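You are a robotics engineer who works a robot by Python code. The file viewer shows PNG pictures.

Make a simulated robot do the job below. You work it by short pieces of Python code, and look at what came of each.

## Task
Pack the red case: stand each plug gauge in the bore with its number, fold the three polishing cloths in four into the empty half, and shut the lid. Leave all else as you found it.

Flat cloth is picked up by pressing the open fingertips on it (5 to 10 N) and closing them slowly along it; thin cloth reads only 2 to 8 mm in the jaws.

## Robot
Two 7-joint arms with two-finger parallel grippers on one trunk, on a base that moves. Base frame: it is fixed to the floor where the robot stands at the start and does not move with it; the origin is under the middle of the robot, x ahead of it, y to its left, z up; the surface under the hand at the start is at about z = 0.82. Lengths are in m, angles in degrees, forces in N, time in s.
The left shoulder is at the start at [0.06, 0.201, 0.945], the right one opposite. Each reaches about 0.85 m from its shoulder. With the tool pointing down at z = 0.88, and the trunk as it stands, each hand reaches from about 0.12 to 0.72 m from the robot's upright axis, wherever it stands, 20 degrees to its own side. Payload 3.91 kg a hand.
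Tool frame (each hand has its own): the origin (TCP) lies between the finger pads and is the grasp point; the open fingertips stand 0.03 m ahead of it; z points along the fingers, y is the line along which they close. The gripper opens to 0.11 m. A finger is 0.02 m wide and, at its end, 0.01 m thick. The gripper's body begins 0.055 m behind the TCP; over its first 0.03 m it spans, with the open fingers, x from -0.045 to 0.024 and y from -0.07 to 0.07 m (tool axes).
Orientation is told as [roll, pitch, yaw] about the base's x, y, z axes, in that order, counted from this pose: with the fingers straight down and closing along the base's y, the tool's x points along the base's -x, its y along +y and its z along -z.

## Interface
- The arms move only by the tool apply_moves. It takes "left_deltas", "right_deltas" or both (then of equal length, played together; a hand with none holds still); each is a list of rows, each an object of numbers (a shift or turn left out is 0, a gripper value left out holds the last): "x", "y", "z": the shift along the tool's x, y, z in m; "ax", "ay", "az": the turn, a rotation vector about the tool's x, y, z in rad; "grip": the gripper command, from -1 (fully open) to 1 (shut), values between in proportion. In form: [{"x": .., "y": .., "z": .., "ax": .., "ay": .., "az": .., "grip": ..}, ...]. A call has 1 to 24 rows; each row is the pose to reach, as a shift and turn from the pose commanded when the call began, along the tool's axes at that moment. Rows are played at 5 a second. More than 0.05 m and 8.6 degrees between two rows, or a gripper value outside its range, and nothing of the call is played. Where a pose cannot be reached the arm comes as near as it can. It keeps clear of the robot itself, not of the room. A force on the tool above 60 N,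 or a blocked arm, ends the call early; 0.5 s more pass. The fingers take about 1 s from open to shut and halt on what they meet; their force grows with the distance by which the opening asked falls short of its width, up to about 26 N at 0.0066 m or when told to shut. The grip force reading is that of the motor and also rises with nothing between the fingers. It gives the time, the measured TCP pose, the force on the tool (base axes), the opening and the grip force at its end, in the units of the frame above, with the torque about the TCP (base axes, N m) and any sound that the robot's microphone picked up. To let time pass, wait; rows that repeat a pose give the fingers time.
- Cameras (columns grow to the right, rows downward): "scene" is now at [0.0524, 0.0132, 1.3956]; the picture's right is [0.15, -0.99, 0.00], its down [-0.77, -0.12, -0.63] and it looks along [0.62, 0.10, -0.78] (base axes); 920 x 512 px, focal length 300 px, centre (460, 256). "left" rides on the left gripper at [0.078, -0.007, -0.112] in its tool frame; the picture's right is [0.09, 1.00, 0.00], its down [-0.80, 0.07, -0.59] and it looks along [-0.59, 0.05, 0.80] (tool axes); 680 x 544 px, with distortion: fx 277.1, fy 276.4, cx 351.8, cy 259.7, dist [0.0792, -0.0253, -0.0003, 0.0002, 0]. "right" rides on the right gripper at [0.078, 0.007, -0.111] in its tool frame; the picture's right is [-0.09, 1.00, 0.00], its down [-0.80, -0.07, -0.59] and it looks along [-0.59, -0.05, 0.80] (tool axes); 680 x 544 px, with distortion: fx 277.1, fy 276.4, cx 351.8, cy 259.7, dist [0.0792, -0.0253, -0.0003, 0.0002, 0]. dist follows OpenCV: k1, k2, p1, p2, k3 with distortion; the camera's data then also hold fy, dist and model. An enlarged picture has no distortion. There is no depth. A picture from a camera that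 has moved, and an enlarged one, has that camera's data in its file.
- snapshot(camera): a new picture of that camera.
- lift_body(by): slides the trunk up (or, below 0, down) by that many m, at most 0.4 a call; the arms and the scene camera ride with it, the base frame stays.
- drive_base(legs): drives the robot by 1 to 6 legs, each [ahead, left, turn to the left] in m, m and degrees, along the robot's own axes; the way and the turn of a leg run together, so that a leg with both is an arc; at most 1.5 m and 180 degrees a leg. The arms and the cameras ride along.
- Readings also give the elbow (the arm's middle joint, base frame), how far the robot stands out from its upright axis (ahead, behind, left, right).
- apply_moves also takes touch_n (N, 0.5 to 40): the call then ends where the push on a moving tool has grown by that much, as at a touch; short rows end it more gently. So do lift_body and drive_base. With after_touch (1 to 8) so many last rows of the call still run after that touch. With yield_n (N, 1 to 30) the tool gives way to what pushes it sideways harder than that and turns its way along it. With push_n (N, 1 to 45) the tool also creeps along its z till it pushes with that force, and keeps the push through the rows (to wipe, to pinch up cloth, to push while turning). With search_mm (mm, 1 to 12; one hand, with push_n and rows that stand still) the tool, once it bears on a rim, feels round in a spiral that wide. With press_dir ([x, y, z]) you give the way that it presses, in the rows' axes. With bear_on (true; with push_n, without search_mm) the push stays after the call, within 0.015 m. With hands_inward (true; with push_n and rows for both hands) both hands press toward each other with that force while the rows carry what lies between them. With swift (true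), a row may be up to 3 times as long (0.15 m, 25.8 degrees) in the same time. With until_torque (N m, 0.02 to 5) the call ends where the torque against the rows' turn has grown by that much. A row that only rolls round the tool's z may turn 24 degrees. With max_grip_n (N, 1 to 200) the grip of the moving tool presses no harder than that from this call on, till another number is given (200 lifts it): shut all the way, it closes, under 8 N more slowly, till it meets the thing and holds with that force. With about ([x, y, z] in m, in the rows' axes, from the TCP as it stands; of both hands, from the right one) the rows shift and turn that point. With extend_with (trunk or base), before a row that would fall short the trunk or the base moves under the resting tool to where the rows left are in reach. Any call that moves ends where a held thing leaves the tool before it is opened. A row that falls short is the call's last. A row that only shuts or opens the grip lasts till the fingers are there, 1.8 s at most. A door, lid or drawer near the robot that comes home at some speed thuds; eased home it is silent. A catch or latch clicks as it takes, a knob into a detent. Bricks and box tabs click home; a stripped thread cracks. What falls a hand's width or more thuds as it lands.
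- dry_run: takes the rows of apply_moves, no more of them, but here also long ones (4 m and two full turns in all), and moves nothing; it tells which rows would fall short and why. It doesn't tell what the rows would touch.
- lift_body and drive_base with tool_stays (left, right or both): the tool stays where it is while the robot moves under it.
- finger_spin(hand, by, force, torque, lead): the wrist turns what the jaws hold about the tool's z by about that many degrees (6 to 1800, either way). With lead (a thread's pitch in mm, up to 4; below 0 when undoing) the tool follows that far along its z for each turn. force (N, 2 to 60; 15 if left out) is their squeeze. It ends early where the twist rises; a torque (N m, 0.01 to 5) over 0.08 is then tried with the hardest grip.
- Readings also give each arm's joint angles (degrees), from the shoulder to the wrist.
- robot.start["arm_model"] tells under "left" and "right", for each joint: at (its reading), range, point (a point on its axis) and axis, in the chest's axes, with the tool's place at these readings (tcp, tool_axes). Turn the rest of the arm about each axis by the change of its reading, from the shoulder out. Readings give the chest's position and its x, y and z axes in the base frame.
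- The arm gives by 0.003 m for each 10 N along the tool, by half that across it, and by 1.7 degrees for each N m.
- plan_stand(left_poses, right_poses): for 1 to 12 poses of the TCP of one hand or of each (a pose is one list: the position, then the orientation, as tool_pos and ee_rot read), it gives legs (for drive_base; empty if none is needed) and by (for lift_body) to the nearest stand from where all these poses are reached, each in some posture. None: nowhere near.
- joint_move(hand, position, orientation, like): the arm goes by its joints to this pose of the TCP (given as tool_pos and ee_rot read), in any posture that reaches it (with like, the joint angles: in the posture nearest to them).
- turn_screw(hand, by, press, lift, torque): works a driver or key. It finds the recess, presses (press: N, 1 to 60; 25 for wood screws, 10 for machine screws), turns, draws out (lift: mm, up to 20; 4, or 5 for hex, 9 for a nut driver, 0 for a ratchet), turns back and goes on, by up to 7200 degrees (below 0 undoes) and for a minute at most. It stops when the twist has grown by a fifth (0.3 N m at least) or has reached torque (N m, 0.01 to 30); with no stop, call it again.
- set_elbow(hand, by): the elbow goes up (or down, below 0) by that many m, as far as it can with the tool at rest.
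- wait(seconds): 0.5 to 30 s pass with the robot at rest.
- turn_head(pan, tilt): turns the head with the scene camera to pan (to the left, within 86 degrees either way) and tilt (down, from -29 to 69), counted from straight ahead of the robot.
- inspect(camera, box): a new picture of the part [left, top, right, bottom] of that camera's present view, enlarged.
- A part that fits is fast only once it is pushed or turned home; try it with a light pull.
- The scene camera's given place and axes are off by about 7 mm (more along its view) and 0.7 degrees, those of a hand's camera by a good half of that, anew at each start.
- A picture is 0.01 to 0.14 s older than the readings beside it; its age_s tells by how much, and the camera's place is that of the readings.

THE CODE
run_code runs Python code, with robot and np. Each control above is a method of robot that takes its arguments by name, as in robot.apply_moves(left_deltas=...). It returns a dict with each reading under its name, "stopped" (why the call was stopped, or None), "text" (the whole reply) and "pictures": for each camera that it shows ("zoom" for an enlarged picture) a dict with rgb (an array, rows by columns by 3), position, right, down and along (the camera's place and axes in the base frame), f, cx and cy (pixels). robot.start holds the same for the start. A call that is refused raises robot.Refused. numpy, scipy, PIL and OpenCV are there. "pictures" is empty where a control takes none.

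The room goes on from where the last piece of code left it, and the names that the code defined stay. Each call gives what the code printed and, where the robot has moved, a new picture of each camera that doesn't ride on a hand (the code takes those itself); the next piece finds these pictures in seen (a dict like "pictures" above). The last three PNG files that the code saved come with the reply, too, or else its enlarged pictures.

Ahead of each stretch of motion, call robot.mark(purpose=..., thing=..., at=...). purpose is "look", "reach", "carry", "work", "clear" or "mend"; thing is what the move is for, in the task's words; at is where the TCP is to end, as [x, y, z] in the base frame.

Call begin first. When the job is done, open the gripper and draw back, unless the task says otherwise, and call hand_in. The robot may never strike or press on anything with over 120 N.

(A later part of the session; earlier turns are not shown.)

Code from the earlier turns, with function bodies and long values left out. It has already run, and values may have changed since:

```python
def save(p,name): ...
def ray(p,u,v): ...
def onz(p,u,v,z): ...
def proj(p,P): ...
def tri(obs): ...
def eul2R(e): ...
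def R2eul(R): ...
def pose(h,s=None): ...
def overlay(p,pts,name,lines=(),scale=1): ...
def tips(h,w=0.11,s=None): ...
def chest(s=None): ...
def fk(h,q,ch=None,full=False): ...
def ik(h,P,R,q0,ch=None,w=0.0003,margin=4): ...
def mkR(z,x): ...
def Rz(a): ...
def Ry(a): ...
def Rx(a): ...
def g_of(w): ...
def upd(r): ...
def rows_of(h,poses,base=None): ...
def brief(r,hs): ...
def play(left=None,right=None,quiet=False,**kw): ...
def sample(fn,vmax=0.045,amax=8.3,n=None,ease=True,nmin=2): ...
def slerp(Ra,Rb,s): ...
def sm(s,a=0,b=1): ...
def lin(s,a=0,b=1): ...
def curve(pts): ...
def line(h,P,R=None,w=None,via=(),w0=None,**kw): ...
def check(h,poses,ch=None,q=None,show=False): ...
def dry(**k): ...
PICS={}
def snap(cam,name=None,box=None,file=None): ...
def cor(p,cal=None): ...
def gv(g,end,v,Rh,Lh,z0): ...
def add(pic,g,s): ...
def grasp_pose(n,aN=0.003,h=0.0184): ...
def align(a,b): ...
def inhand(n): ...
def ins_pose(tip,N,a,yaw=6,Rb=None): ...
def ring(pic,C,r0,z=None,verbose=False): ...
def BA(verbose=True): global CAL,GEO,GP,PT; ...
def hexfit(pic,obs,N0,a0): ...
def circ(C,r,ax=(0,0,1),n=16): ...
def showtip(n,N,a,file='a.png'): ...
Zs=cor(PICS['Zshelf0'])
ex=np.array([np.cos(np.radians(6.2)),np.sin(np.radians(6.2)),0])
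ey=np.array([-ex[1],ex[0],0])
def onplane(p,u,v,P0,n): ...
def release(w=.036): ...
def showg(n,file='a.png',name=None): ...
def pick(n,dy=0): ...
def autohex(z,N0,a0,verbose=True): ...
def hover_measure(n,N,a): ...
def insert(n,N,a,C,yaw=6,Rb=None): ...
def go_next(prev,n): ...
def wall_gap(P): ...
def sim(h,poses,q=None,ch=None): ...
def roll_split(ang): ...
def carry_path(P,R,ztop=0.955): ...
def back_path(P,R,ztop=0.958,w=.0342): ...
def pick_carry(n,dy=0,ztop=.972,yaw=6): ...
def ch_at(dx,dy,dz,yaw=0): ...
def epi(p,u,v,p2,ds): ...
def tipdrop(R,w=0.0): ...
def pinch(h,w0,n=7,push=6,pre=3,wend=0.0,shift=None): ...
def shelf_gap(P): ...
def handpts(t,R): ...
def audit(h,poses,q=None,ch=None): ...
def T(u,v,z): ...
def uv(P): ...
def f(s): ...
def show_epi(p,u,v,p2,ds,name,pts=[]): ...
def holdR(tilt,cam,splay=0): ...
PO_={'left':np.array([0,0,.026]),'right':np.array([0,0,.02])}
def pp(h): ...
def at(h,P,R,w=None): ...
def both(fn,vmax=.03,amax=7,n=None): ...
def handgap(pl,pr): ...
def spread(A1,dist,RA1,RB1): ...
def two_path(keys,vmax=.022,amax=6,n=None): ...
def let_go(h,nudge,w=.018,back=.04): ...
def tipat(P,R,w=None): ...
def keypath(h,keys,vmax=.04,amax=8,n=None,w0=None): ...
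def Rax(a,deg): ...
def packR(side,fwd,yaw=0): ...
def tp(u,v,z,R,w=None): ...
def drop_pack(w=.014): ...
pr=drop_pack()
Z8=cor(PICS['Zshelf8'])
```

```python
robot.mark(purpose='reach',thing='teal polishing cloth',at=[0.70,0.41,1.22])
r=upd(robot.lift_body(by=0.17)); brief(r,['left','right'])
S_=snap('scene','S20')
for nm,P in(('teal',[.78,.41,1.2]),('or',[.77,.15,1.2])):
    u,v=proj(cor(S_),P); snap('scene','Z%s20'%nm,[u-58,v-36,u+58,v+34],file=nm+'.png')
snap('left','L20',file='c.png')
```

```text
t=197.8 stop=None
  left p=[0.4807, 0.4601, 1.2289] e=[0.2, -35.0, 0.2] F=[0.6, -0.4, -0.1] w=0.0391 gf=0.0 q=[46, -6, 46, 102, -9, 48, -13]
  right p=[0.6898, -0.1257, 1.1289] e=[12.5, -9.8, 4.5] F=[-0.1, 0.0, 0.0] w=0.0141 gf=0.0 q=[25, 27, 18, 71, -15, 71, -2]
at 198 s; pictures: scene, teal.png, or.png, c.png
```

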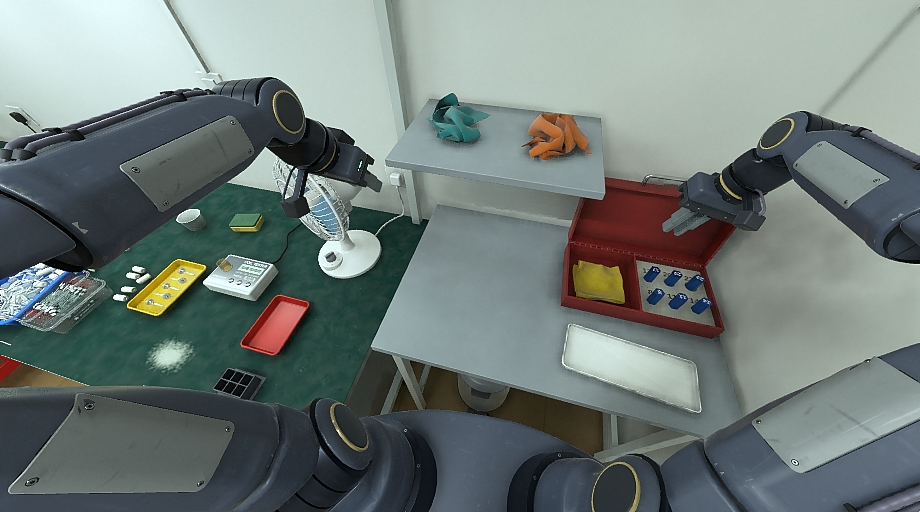

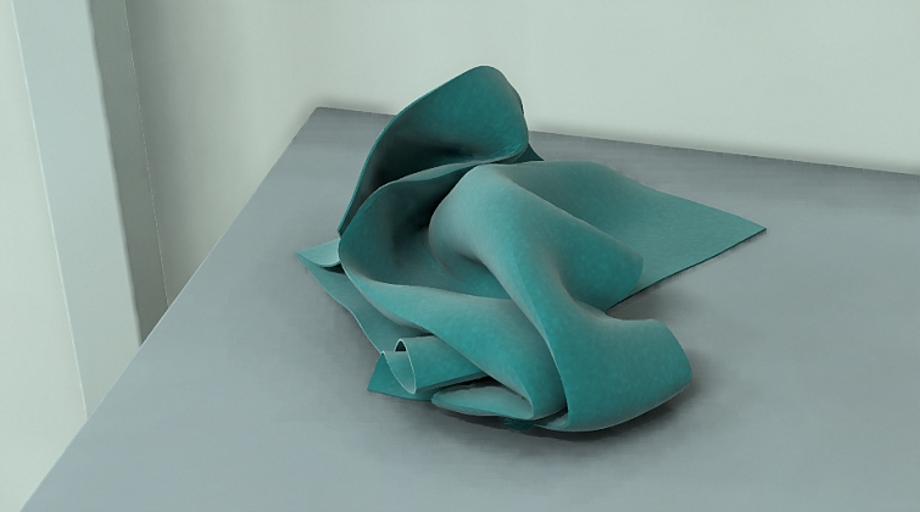

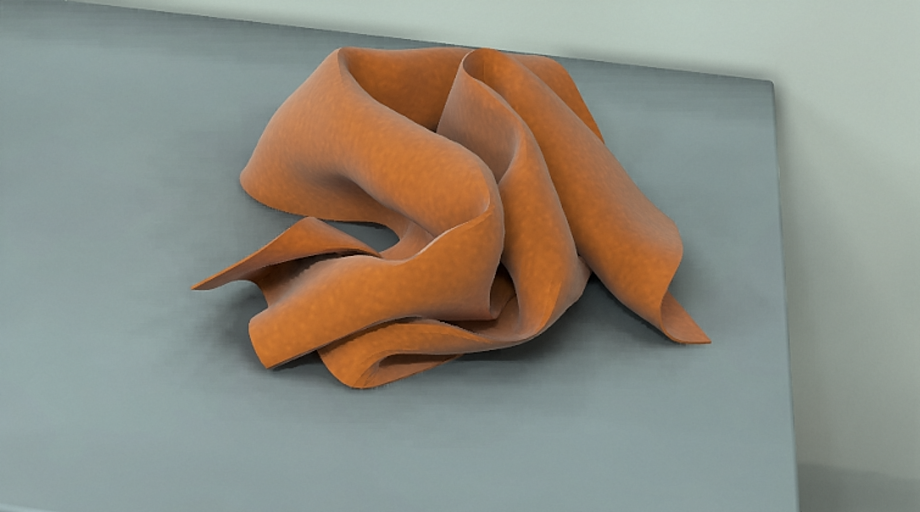

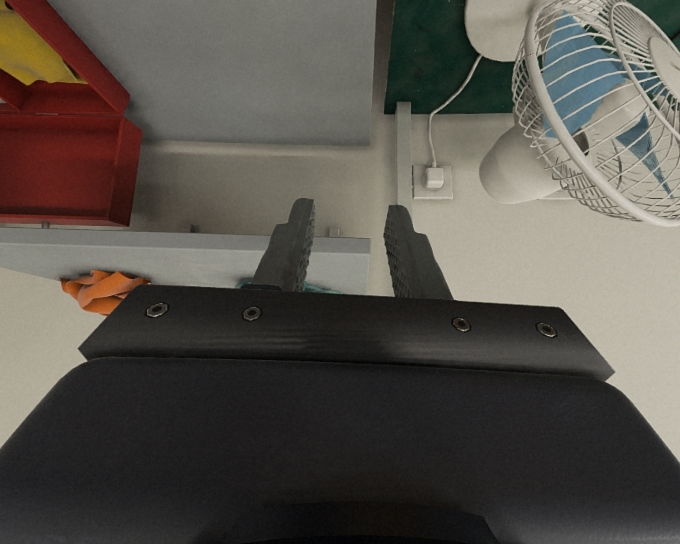

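```python
Zo=cor(PICS['Zor']);Zo2=cor(PICS['Zor20'])
FO={}
for nm,o in dict(tip=[(Zo,149,335),(Zo2,192,290),(Zs,555,118)],upper=[(Zo,283,239),(Zo2,310,216)],lower=[(Zo,228,364),(Zo2,269,306)],lowmid=[(Zo,205,347),(Zo2,253,280)],roll1=[(Zo,216,376),(Zo2,249,324)],roll2=[(Zo,240,428),(Zo2,269,369)],R=[(Zo,757,405),(Zo2,711,343)],back=[(Zo,191,283),(Zo2,240,181)]).items():
    P,e=tri(o); FO[nm]=P; print(nm,P,e)
n_=np.cross(FO['upper']-FO['tip'],FO['lowmid']-FO['tip']); n_/=np.linalg.norm(n_); print('normal',n_,'angle',np.degrees(np.arccos(np.dot(*[(FO[k]-FO['tip'])/np.linalg.norm(FO[k]-FO['tip']) for k in('upper','lowmid')]))))
Zt=cor(PICS['Zteal']);Zt2=cor(PICS['Zteal20'])
FT={}
for nm,o in dict(R=[(Zt,731,243),(Zt2,766,229)],L=[(Zt,158,266),(Zt2,295,254)],F=[(Zt,243,376),(Zt2,368,390)],F2=[(Zt,262,320),(Zt2,382,352)],roll=[(Zt,641,330),(Zt2,691,372)],hump=[(Zt,385,104),(Zt2,480,166)]).items():
    P,e=tri(o); FT[nm]=P; print(nm,P,e)
print([onz(Zt2,*q,1.187) for q in[(645,188),(640,290),(385,350),(338,240),(340,265)]])
```

```text
tip [0.7242 0.2209 1.2037] [array([0.4, 3.5]), array([ 0.5, -1. ]), array([-0.6, -1. ])]
upper [0.7424 0.1947 1.2221] [array([3.7, 0.3]), array([-3.2, -0.4])]
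lower [0.7332 0.2005 1.1976] [array([5.1, 0.4]), array([-4.4, -0.5])]
lowmid [0.7477 0.2085 1.1961] [array([5.9, 0.4]), array([-5.1, -0.5])]
roll1 [0.7199 0.2025 1.1989] [array([0.3, 0.1]), array([-0.3, -0. ])]
roll2 [0.7116 0.1933 1.1912] [array([0.2, 0.1]), array([-0.3, -0. ])]
R [0.7696 0.0752 1.1913] [array([1.1, 0.2]), array([-1. , -0.3])]
back [0.8127 0.2251 1.1905] [array([0.6, 0.1]), array([-0.6, -0.1])]
normal [0.5261 0.7023 0.4796] angle 52.91499678158274
R [0.8567 0.3295 1.1912] [array([-0.2,  0.1]), array([0.1, 0. ])]
L [0.786  0.4744 1.1907] [array([-0.3,  0.1]), array([0.2, 0. ])]
F [0.7156 0.4163 1.1905] [array([-0.3,  0.1]), array([0.2, 0. ])]
F2 [0.7195 0.4121 1.202 ] [array([-1.5,  0.1]), array([ 1.1, -0. ])]
roll [0.7379 0.3178 1.204 ] [array([1.4, 0.1]), array([-1.2, -0. ])]
hump [0.7842 0.4043 1.2321] [array([-1.9,  0.1]), array([1.4, 0. ])]
[array([0.8787, 0.381 , 1.187 ]), array([0.8104, 0.3589, 1.187 ]), array([0.7454, 0.4237, 1.187 ]), array([0.8065, 0.468 , 1.187 ]), array([0.7909, 0.4602, 1.187 ])]
at 198 s; pictures: none, as the robot has not moved
```

```python
def azR(az,tilt,cam=-1):
    z=np.array([np.sin(np.radians(tilt))*np.cos(np.radians(az)),np.sin(np.radians(tilt))*np.sin(np.radians(az)),-np.cos(np.radians(tilt))])
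    h=np.array([np.cos(np.radians(az)),np.sin(np.radians(az)),0]); x=h*np.cos(np.radians(tilt))+np.array([0,0,np.sin(np.radians(tilt))])
    return mkR(z,x*cam)
RO=azR(-42,40); tipO=FO['tip']
Ph=tipO-RO[:,2]*.055+[0,0,.012]
pl=keypath('left',[(np.array([.56,.38,1.285]),azR(-20,38),.03),(Ph,RO,.026)]); audit('left',pl)
Rst=mkR([0.25,0.97,0],[0,0,1]); Pst=np.array([0.45,0.07,1.06])
pr=keypath('right',[(np.array([.56,-.06,1.09]),slerp(pose('right')[1],Rst,.5),.025),(Pst,Rst,.03)]); o=audit('right',pr)
n=max(len(pl),len(pr)); pl+= [pl[-1]]*(n-len(pl)); pr+=[pr[-1]]*(n-len(pr)); dry(left=pl,right=pr); print(min(wall_gap(x[3][k]) for x in o for k in(3,5)))
```

```text
left n 10 err 0.0001 0.0 shelf arm 0.165 hand 0.043 body z 1.273 step 7 end q [  0.  46.  50.  52. -37.  67. -21.] elbow [0.32 0.45 1.33] wrist [0.6  0.33 1.41]
right n 18 err 0.0000 0.0 shelf arm 0.196 hand 0.106 body z 1.015 step 9 end q [ 49.  33.  23. 139.  83.  61.   3.] elbow [ 0.35 -0.27  1.33] wrist [ 0.4  -0.13  1.06]
dry: every row is in reach
0.1495476522196978
at 198 s; pictures: scene
```

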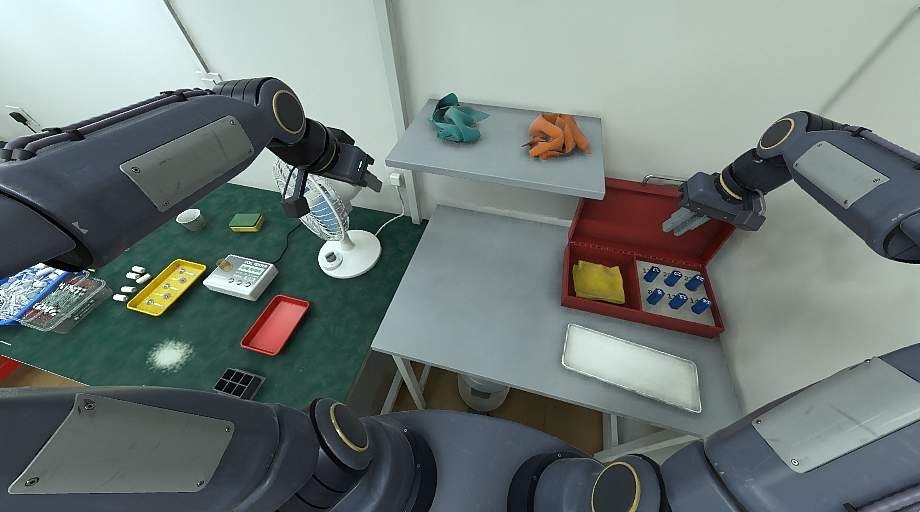

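```python
robot.mark(purpose='reach',thing='orange polishing cloth',at=(tipO-RO[:,2]*.015).tolist())
r=play(left=pl,right=pr)
snap('left','zlo1',[240,90,480,282],file='a.png'); snap('left','Lo1',file='b.png')
```

```text
t=202.5 stop=None
  left p=[0.6964, 0.2449, 1.2602] e=[-0.3, -40.2, -41.8] F=[0.6, -0.3, 0.3] w=0.0270 gf=0.2 q=[1, 46, 52, 53, -38, 68, -20]
  right p=[0.4503, 0.0707, 1.06] e=[45.4, 90.0, -59.1] F=[-1.6, 1.2, -3.2] w=0.0281 gf=0.1 q=[50, 33, 24, 139, 83, 60, 2]
  left joints allow a turn about the tool's z of: [160.0, -210.0] | right joints allow a turn about the tool's z of: [170.0, -320.0]
at 203 s; pictures: scene, a.png, b.png
```

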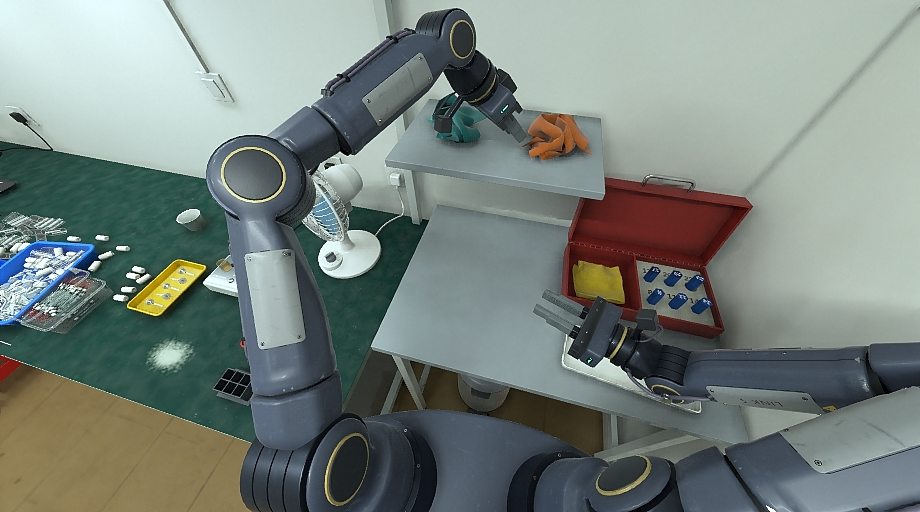

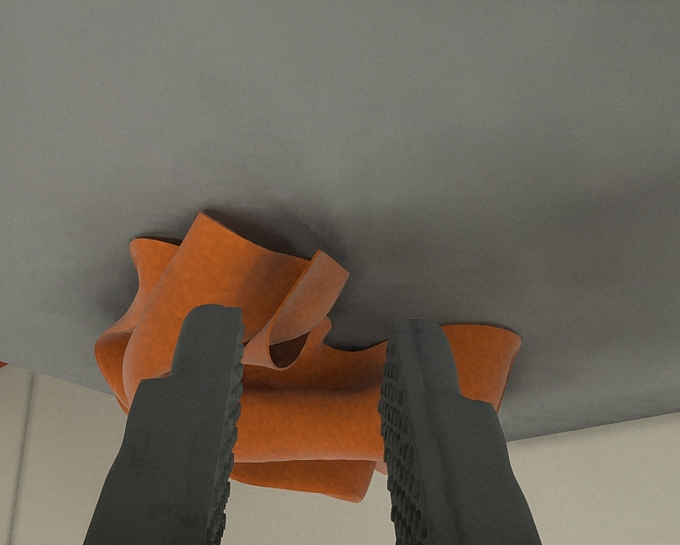

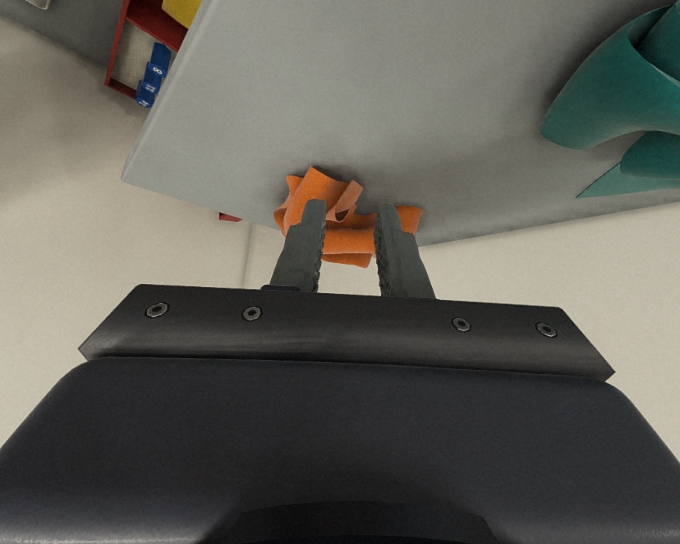

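```python
z=snap('left','zlo2',[300,150,400,240]); zc=cor(z)
print({k:np.round(proj(zc,P)) for k,P in FO.items()})
overlay(zc,[FO[k] for k in('tip','upper','lower','roll1','roll2')],'a.png')
S_=cor(snap('scene')); u,v=proj(S_,tipO); snap('scene','Zo3',[u-18,v-22,u+42,v+16],file='b.png')
```

```text
{'tip': array([357., 174.]), 'upper': array([271., 436.]), 'lower': array([270., 208.]), 'lowmid': array([398., 229.]), 'roll1': array([205., 164.]), 'roll2': array([100.,  93.]), 'R': array([-120.,  445.]), 'back': array([757., 347.])}
at 203 s; pictures: a.png, b.png
```

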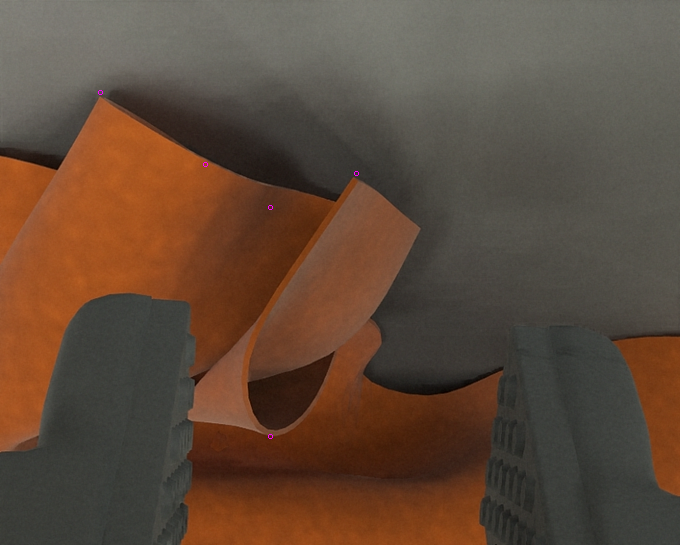

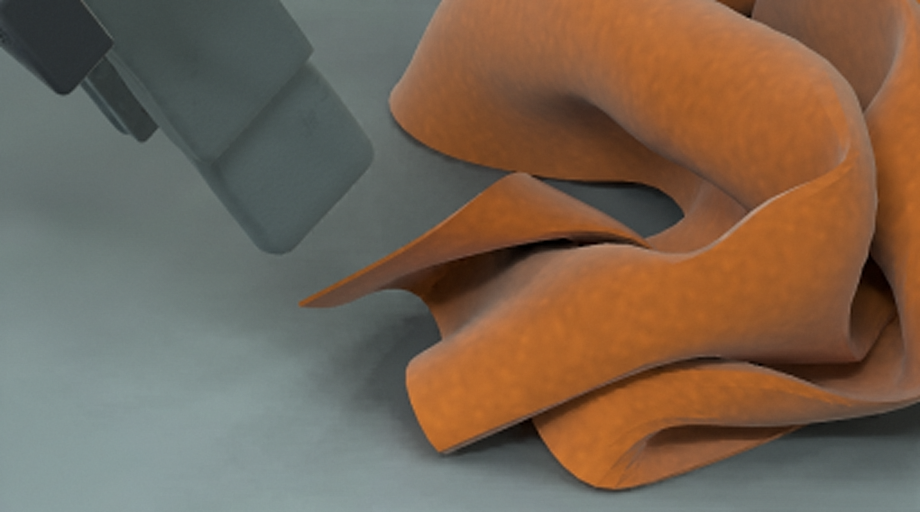

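```python
Zo3=cor(PICS['Zo3'])
def curve_match(p1,uv1,p2,poly):
    """3D point on the ray of uv1 whose image lies on the polyline in p2"""
    o,d=ray(p1,*uv1); poly=np.array(poly,float); best=None
    pts=np.concatenate([np.linspace(a_,b_,40) for a_,b_ in zip(poly[:-1],poly[1:])])
    for s in np.arange(.08,.9,.0005):
        e=np.linalg.norm(pts-proj(p2,o+d*s),axis=1).min()
        if best is None or e<best[0]: best=(e,o+d*s)
    return best[1],round(best[0],1)
tip,e=tri([(zc,354,178),(Zo3,300,305)]); print(tip,e)
e1=curve_match(zc,(290,275),Zo3,[(300,303),(400,252),(460,210),(515,174)]); e2=curve_match(zc,(419,228),Zo3,[(300,307),(335,305),(385,289),(410,291),(430,308),(442,338)])
print(e1,e2); d1=(e1[0]-tip);d2=(e2[0]-tip); print(np.linalg.norm(d1),np.linalg.norm(d2),np.degrees(np.arccos(d1@d2/np.linalg.norm(d1)/np.linalg.norm(d2))),np.cross(d1,d2)/np.linalg.norm(np.cross(d1,d2)))
c2,e=tri([(zc,100,96),(Zo3,443,453)]); print(c2,e)
f1=curve_match(zc,(205,160),Zo3,[(443,453),(420,420),(407,375),(415,355),(440,340)]); f2=curve_match(zc,(20,240),Zo3,[(443,453),(530,415),(640,370),(700,356)]); print(f1,f2)
g1=f1[0]-c2;g2=f2[0]-c2; print(np.degrees(np.arccos(g1@g2/np.linalg.norm(g1)/np.linalg.norm(g2))),np.cross(g1,g2)/np.linalg.norm(np.cross(g1,g2)))
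```

```text
[0.7234 0.2211 1.2044] [array([-0.5, -1.7]), array([ 0.5, -0.8])]
(array([0.7259, 0.2109, 1.212 ]), np.float64(1.2)) (array([0.7523, 0.2081, 1.1938]), np.float64(3.8))
0.012999409199898086 0.03342321562251779 73.45602145369874 [0.5004 0.5896 0.634 ]
[0.7116 0.1932 1.1914] [array([-0.4, -1.6]), array([ 0.6, -0.7])]
(array([0.72  , 0.2022, 1.1982]), np.float64(0.5)) (array([0.7167, 0.1755, 1.2021]), np.float64(0.9))
98.21390409606427 [ 0.7306 -0.1846 -0.6574]
at 203 s; pictures: none, as the robot has not moved
```

```python
hd=np.array([np.cos(np.radians(-42)),np.sin(np.radians(-42)),0]); lat=np.array([-hd[1],hd[0],0])
Pe=tip+hd*.016+lat*.003; Pe[2]=1.198
k=tipat(Pe,RO,.027)
pl=keypath('left',[(k[0]+[0,0,.015]-RO[:,2]*.006,RO),(k[0],RO)],n=5)
r=play(left=pl)
snap('left',None,[300,150,400,240],file='a.png'); snap('scene',None,[u-18,v-22,u+42,v+16],file='b.png')
```

```text
t=203.9 stop=None
  left p=[0.7224, 0.2253, 1.227] e=[-0.2, -40.2, -41.8] F=[0.7, -0.1, 0.5] w=0.0270 gf=0.1 q=[-2, 51, 50, 50, -40, 64, -20]
  left joints allow a turn about the tool's z of: [160.0, -210.0]
at 204 s; pictures: scene, a.png, b.png
```

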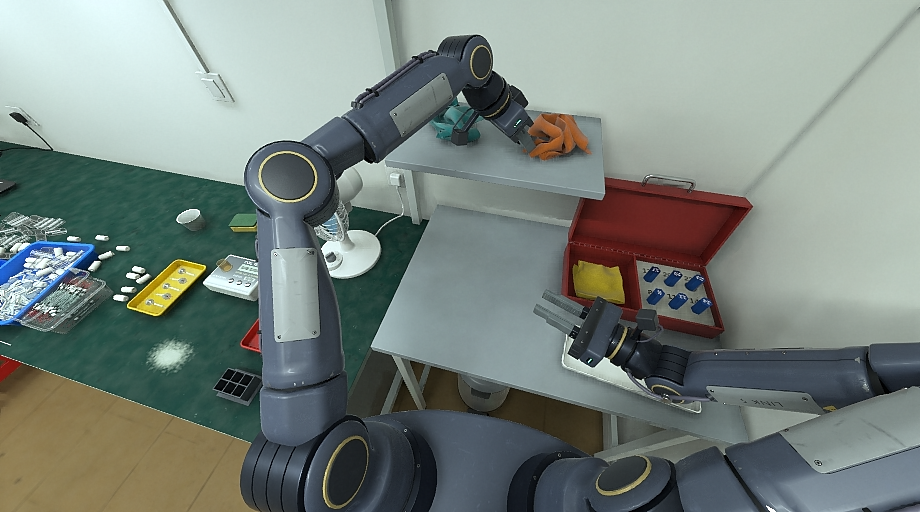

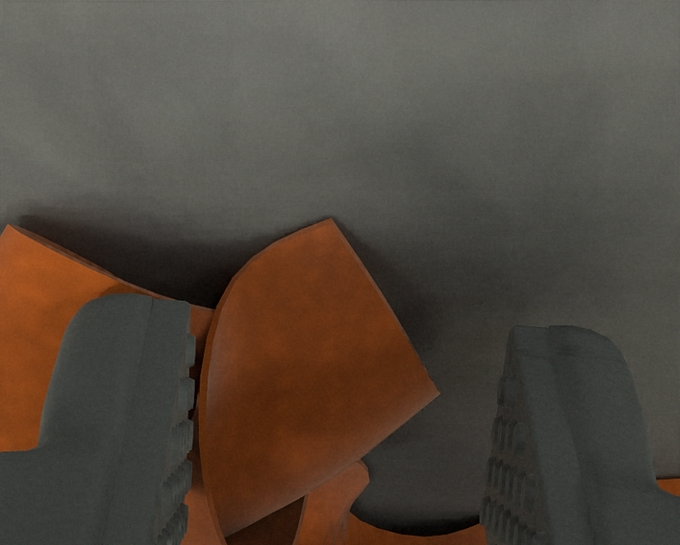

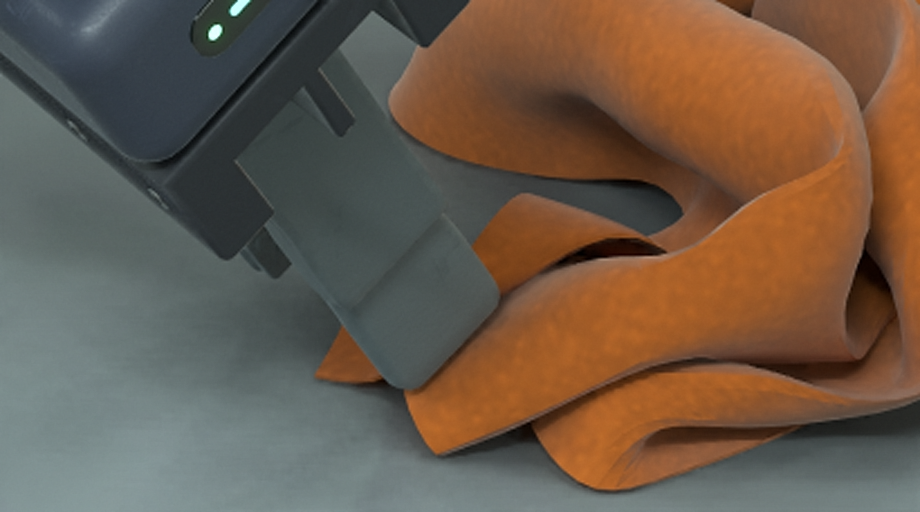

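```python
t,R_=pose('left'); t1=t-hd*.005+[0,0,-.003]
rows=[(t1,R_,.027),(t1-lat*.004,R_,.018),(t1-lat*.008,R_,.010),(t1-lat*.010,R_,0.0),(t1-lat*.010,R_,0.0)]
r=play(left=rows)
snap('left',None,[300,150,400,240],file='a.png'); snap('scene',None,[u-18,v-22,u+42,v+16],file='b.png')
```

```text
t=205.0 stop=None
  left p=[0.7116, 0.2211, 1.2243] e=[0.4, -39.9, -42.2] F=[0.6, -0.4, 0.6] w=0.0000 gf=19.7 q=[-1, 50, 49, 54, -40, 63, -18]
  left joints allow a turn about the tool's z of: [160.0, -210.0]
at 205 s; pictures: scene, a.png, b.png
```

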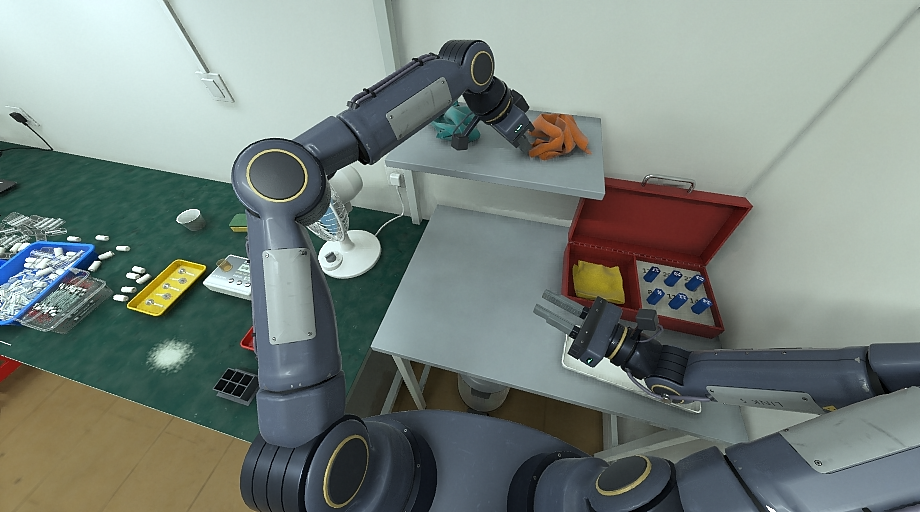

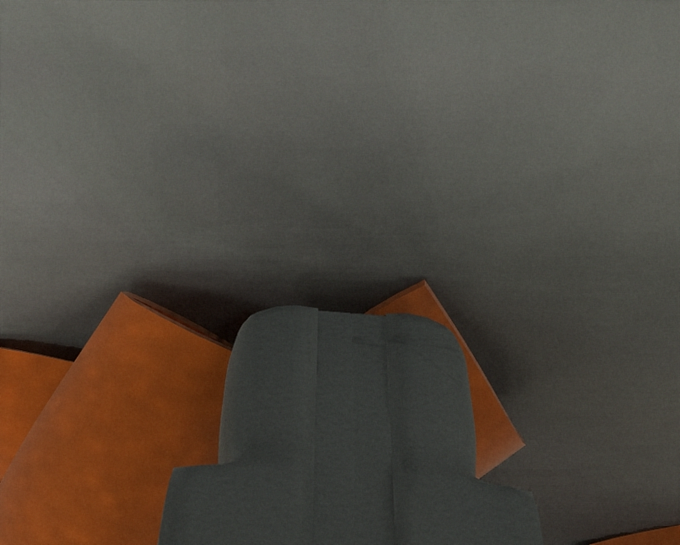

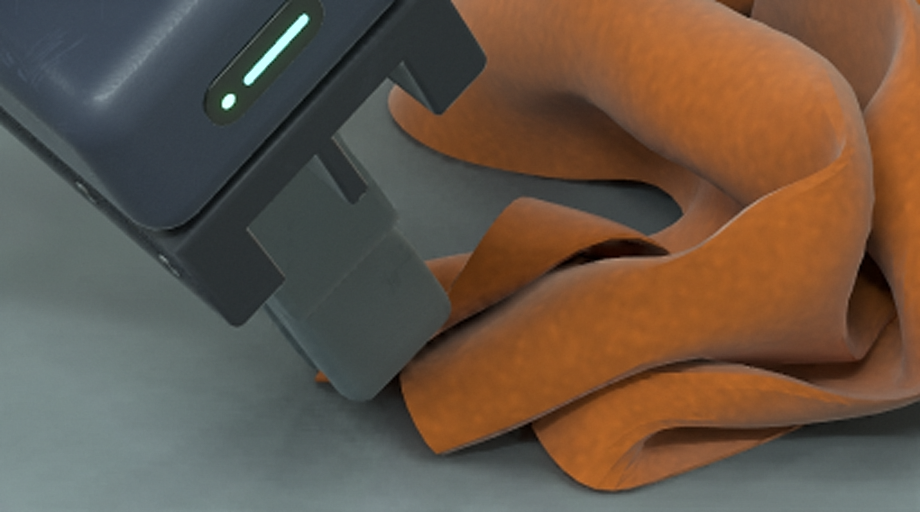

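```python
RO2=azR(8,32)
k=tipat(np.array([.728,.222,1.222]),RO2,.03)
t,R_=pose('left')
pl=keypath('left',[(t+[0,0,.015],R_,0.0),(k[0],RO2,.03)]); audit('left',pl)
robot.mark(purpose='mend',thing='orange polishing cloth',at=k[0].tolist())
r=play(left=pl)
snap('left','zlo4',[260,110,440,254],file='a.png'); snap('scene','Zo4',[u-18,v-22,u+42,v+16],file='b.png')
```

```text
left n 8 err 0.0000 0.0 shelf arm 0.147 hand 0.025 body z 1.261 step 9 end q [-23.  50.  27.  43. -54.  77.  36.] elbow [0.34 0.35 1.35] wrist [0.6  0.2  1.43]
t=207.9 stop=None
  left p=[0.7121, 0.2195, 1.2527] e=[-0.1, -32.0, 7.9] F=[0.5, -0.1, 0.4] w=0.0309 gf=0.1 q=[-23, 50, 27, 43, -54, 77, 36]
  left joints allow a turn about the tool's z of: [210.0, -140.0]
at 208 s; pictures: scene, a.png, b.png
```

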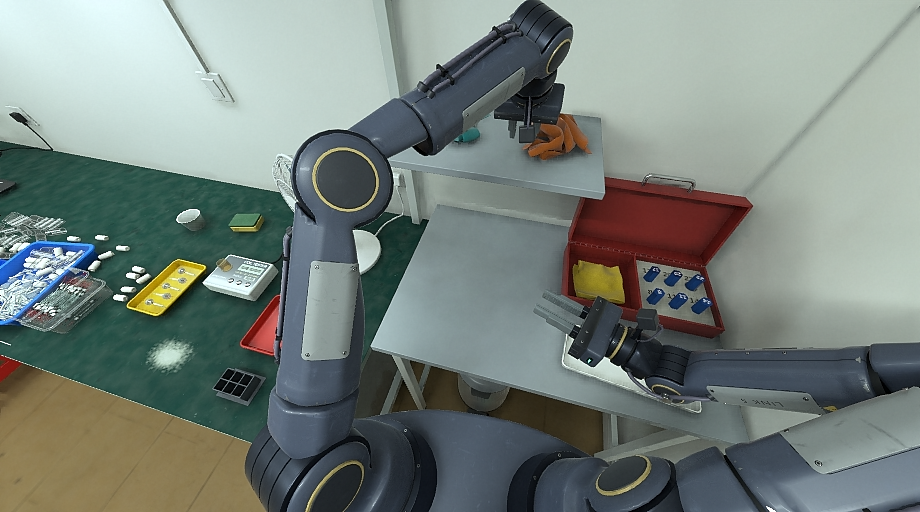

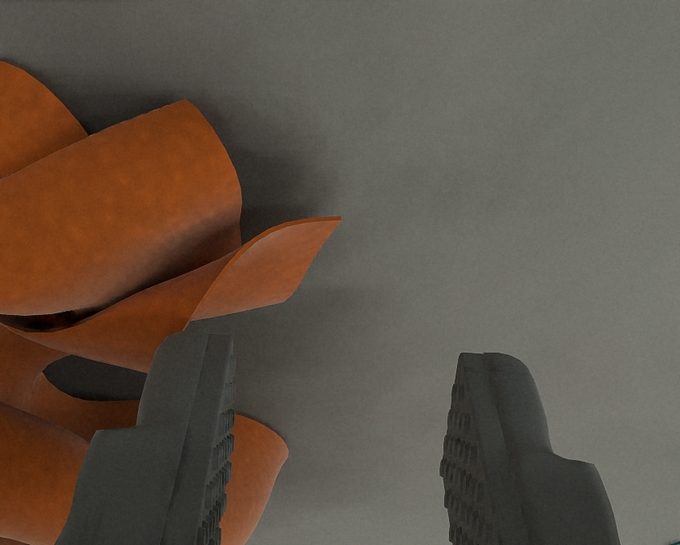

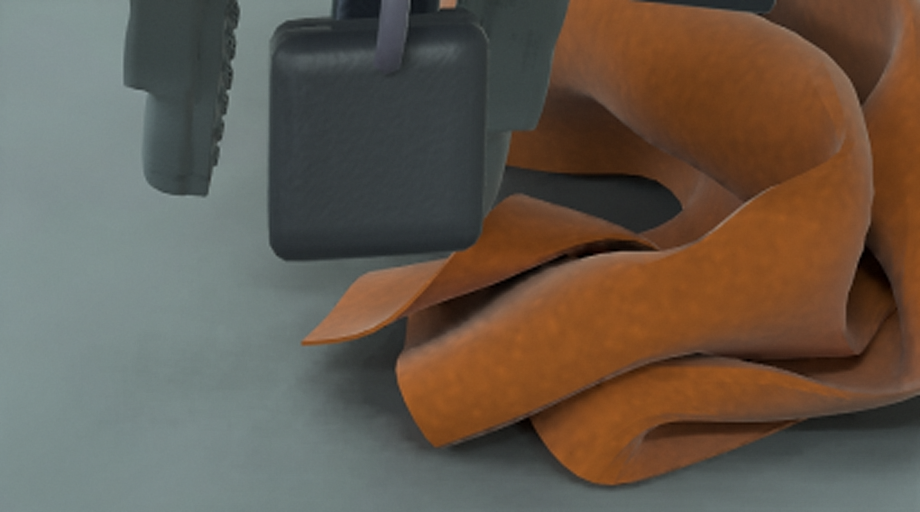

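```python
z4=cor(PICS['zlo4']);Zo4=cor(PICS['Zo4'])
tip,e=tri([(z4,341,217),(Zo4,302,343)]); print('tip',tip,e)
print('e2',tri([(z4,285,301),(Zo4,361,275)])); print('c2',tri([(z4,187,98),(Zo4,437,446)]))
for q in[(290,222),(250,243),(215,282)]: print('e1',curve_match(z4,q,Zo4,[(302,343),(350,339),(385,326),(410,303),(450,258),(480,222),(517,194)]))
for q in[(215,130),(240,190),(240,240)]: print('f',curve_match(z4,q,Zo4,[(437,446),(410,410),(397,368),(404,350),(408,316)]))
```

```text
tip [0.7227 0.2191 1.1974] [array([1.3, 0.2]), array([1.2, 0.4])]
e2 (array([0.7477, 0.2147, 1.1962]), [array([ 3.7, -0.7]), array([ 4.1, -0.4])])
c2 (array([0.7105, 0.1939, 1.192 ]), [array([-0.6,  0.1]), array([-0.6,  0.3])])
e1 (array([0.7215, 0.211 , 1.201 ]), np.float64(0.4))
e1 (array([0.7226, 0.2054, 1.2051]), np.float64(0.2))
e1 (array([0.7233, 0.201 , 1.2125]), np.float64(0.4))
f (array([0.679, 0.198, 1.226]), np.float64(0.2))
f (array([0.7289, 0.2035, 1.1905]), np.float64(0.0))
f (array([0.7297, 0.2043, 1.1994]), np.float64(0.2))
at 208 s; pictures: none, as the robot has not moved
```

```python
RSc=Rz(-6)@holdR(50,-1)
WS=.028
def scoop_pose(P,R,w,zlow):
    """P: xy of the lower pad's end; zlow: height of the finger's lowest point"""
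    sgn=-np.sign(R[2,1]); t=np.array([P[0],P[1],0])-R@[0,sgn*w/2,.03]; t[2]=zlow+tipdrop(R,w); return (t,R,w)
k1=scoop_pose([.706,.2160],RSc,WS,1.21); k2=scoop_pose([.708,.2160],RSc,WS,1.194)
pl=keypath('left',[k1,k2]); audit('left',pl); dry(left=pl)
robot.mark(purpose='reach',thing='orange polishing cloth',at=scoop_pose([.739,.216],RSc,WS,1.189)[0].tolist())
r=play(left=pl)
r=play(left=[(k2[0]-[0,0,d],RSc) for d in(.003,.006,.009)],touch_n=3)
t,R_=pose('left'); print('low',t[2]-tipdrop(R_,WS))
snap('left','zlo5',[240,110,460,286],file='a.png'); snap('scene','Zo5',[u-28,v-22,u+32,v+16],file='b.png')
```

```text
left n 13 err 0.0000 0.0 shelf arm 0.140 hand 0.018 body z 1.211 step 10 end q [-26.  35.  11.  76. -57.  42. 137.] elbow [0.27 0.37 1.4 ] wrist [0.54 0.22 1.36]
dry: every row is in reach
t=210.9 stop=None
  left p=[0.6943, 0.2163, 1.229] e=[-49.9, -0.1, 90.3] F=[0.8, -0.1, -0.2] w=0.0280 gf=0.1 q=[-26, 35, 11, 76, -57, 42, 138]
  left joints allow a turn about the tool's z of: [310.0, -100.0]
t=211.8 stop=stopped in row 2 (left hand): the force on the tool changed by as much as was asked; the commanded pose now lies on the row's line, as far along as the tool got
  left p=[0.6942, 0.2161, 1.2283] e=[-50.0, 0.1, 90.3] F=[0.6, -0.3, 0.2] w=0.0280 gf=0.0 q=[-26, 35, 11, 76, -57, 42, 138]
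  left joints allow a turn about the tool's z of: [310.0, -100.0] | stopped in row 2 (left hand): the force on the tool changed by as much as was asked; the commanded pose now lies on the row's line, as far along as the tool got
low 1.1929129116568615
at 212 s; pictures: scene, a.png, b.png
```

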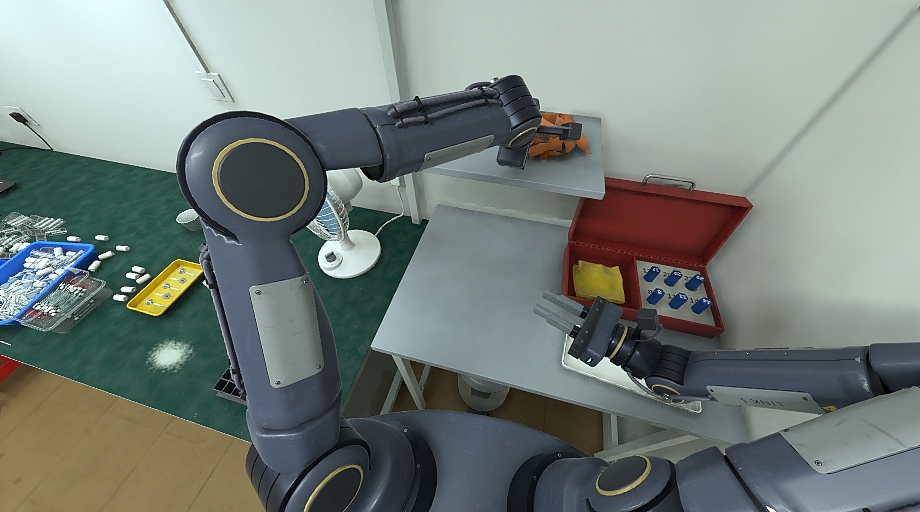

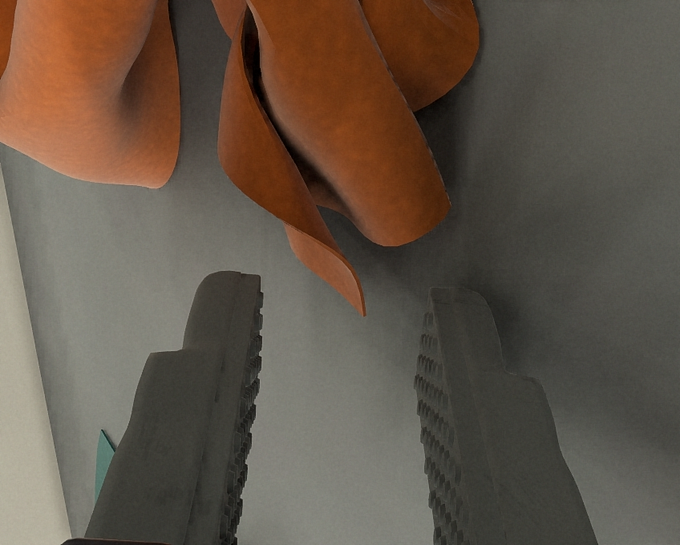

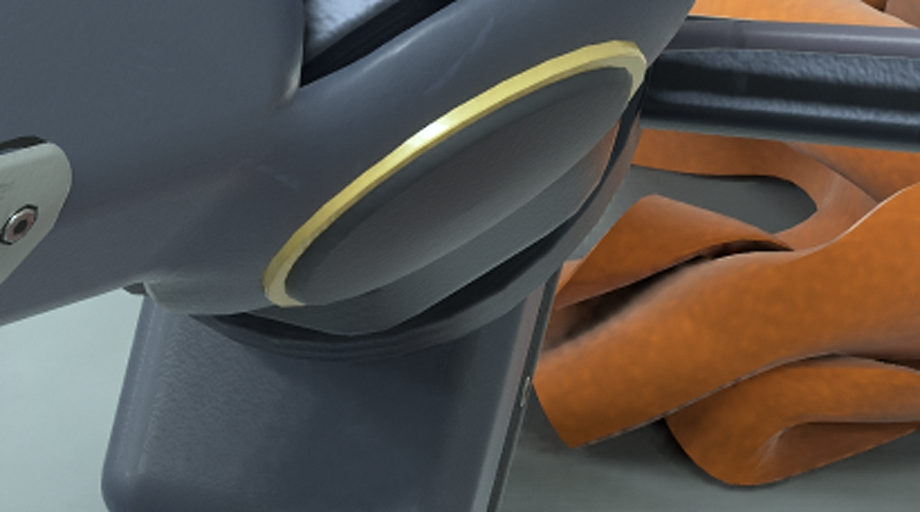

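```python
t,R_=pose('left'); t=t+[0,0,.0004]
r=play(left=[(t+[d,-.002*min(1,d/.01),0],R_) for d in(.006,.013,.02,.026,.030)])
snap('left','zlo6',[240,110,460,286],file='a.png')
```

```text
t=213.3 stop=None
  left p=[0.7241, 0.2138, 1.2287] e=[-50.0, 0.1, 90.3] F=[1.1, -0.2, 0.2] w=0.0280 gf=0.0 q=[-26, 40, 12, 68, -56, 43, 134]
  left joints allow a turn about the tool's z of: [310.0, -100.0]
at 213 s; pictures: scene, a.png
```

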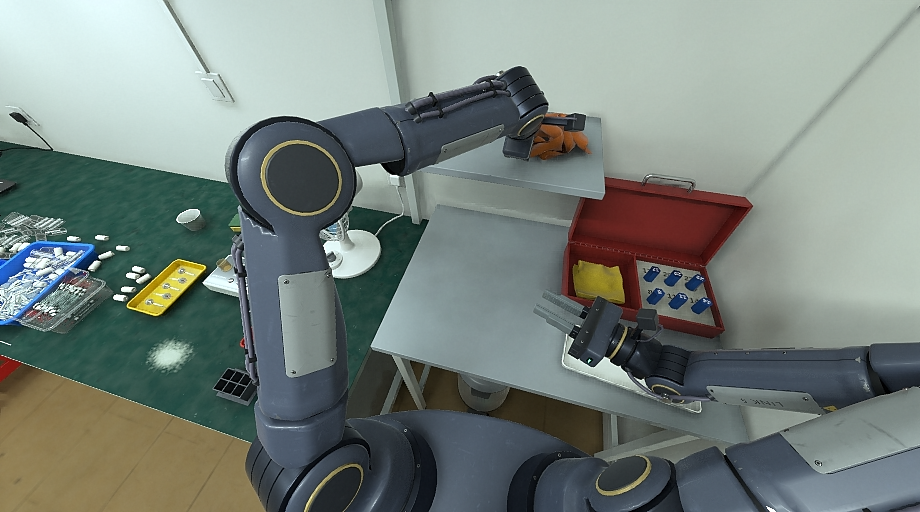

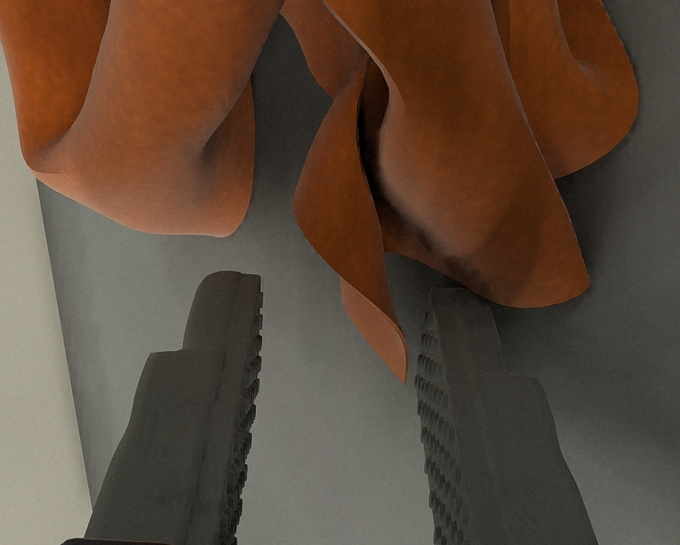

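```python
t,R_=pose('left'); zt=R_[:,2]
r=play(left=[(t+[.002,0,0],R_,.018),(t+[.002,0,0]+zt*.002,R_,.011),(t+[.002,0,0]+zt*.005,R_,0.0),(t+[.002,0,0]+zt*.005,R_,0.0)])
snap('left','zlo7',[240,110,460,286],file='a.png')
```

```text
t=214.4 stop=None
  left p=[0.73, 0.2133, 1.2257] e=[-50.0, 0.5, 90.3] F=[0.9, -0.5, 0.0] w=0.0018 gf=26.2 q=[-25, 41, 12, 67, -55, 43, 133]
  left joints allow a turn about the tool's z of: [310.0, -100.0]
at 214 s; pictures: scene, a.png
```

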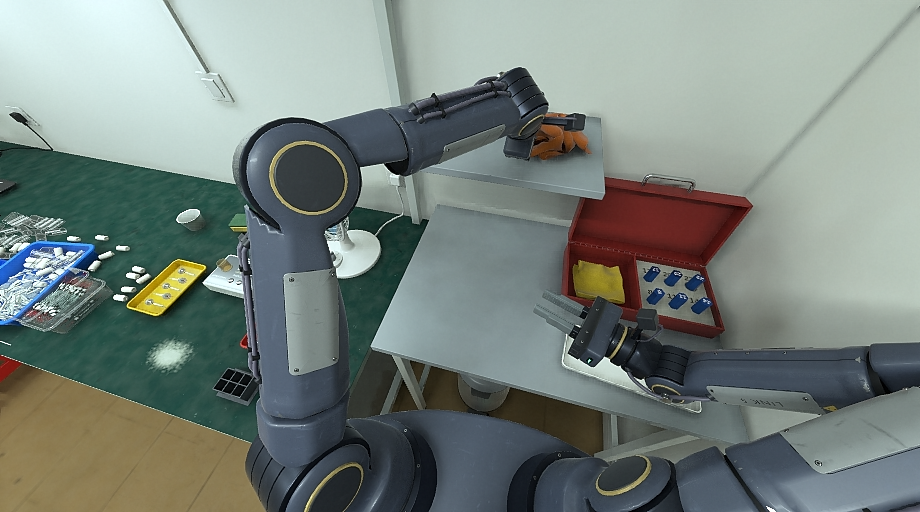

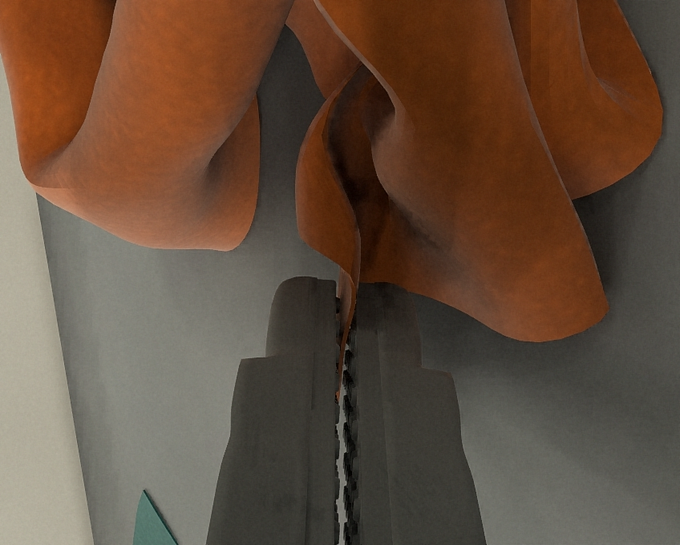

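```python
PO_['left']=np.array([0,0,.023])
RH=holdR(38,-1,0); t,Ra=pose('left')
keys=[(t+[-.02,.008,.05],Ra),at('left',[.62,.26,1.33],slerp(Ra,RH,.4)),at('left',[.52,.295,1.32],slerp(Ra,RH,.8)),at('left',[.465,.31,1.25],RH)]
pl=keypath('left',keys,vmax=.025); audit('left',pl); dry(left=pl)
robot.mark(purpose='carry',thing='orange polishing cloth',at=pl[-1][0].tolist())
r=play(left=pl)
```

```text
left n 17 err 0.0000 0.0 shelf arm 0.136 hand 0.028 body z 1.221 step 5 end q [-22.  -5.  15. 107. -37.  59. 129.] elbow [0.05 0.43 1.43] wrist [0.33 0.29 1.43]
dry: every row is in reach
t=218.2 stop=None
  left p=[0.4511, 0.3104, 1.2675] e=[-38.5, -0.1, 95.8] F=[0.6, -0.3, 0.4] w=0.0018 gf=26.0 q=[-23, -5, 14, 107, -38, 59, 129]
  left joints allow a turn about the tool's z of: [300.0, -40.0]
at 218 s; pictures: scene
```

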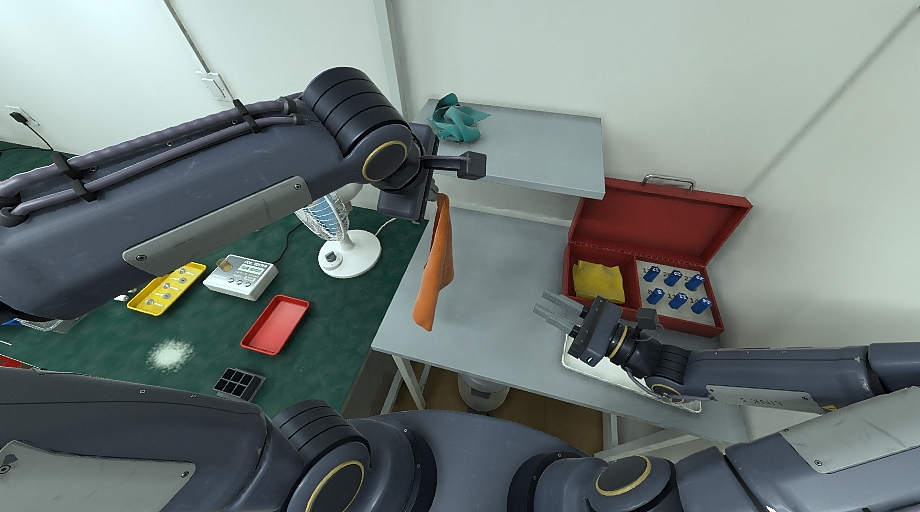

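```python
S_=cor(snap('scene')); u,v=proj(S_,[.47,.29,1.02]); snap('scene','Zh2',[u-90,v-55,u+90,v+55],file='a.png'); snap('left','Lh2',file='b.png'); snap('right','Rh2',file='c.png')
```

```text
at 221 s; pictures: a.png, b.png, c.png
```

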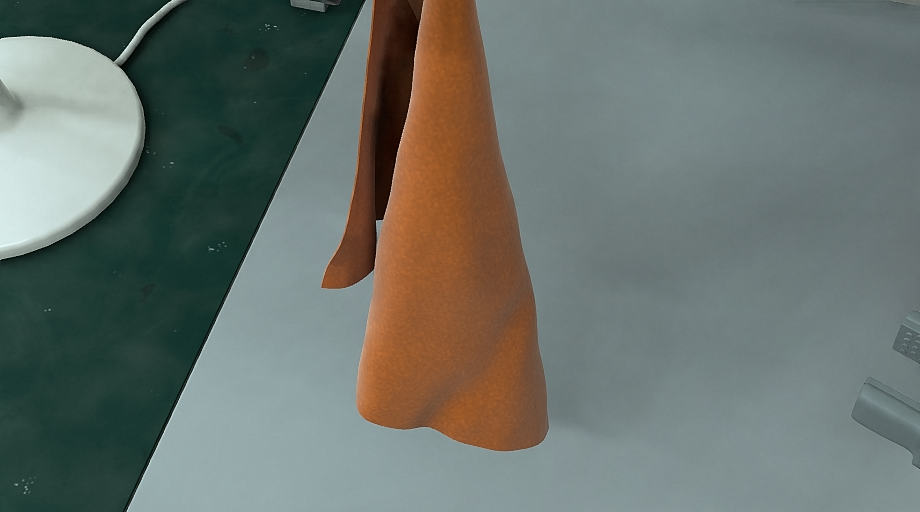

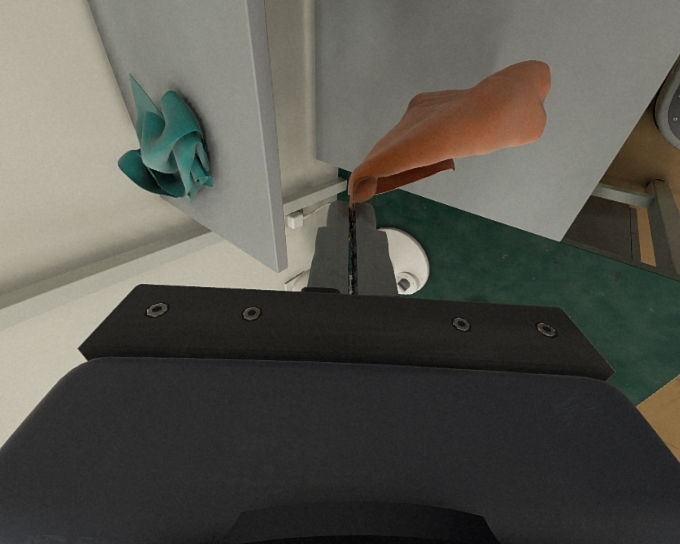

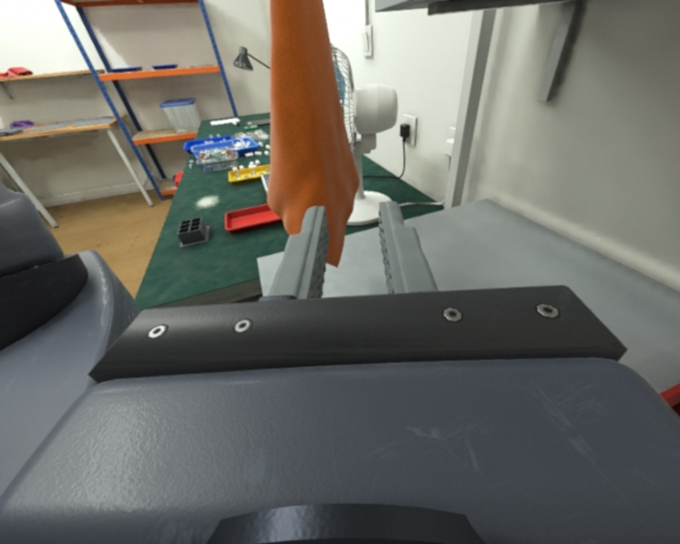

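```python
upd(robot.wait(seconds=1.5))
snap('scene','Zh2',[u-90,v-85,u+90,v+35],file='a.png'); snap('left','zlh2',[330,40,570,232],file='b.png'); snap('right','zrh2',[200,60,460,280],file='c.png')
```

```text
at 225 s; pictures: scene, a.png, b.png, c.png
```

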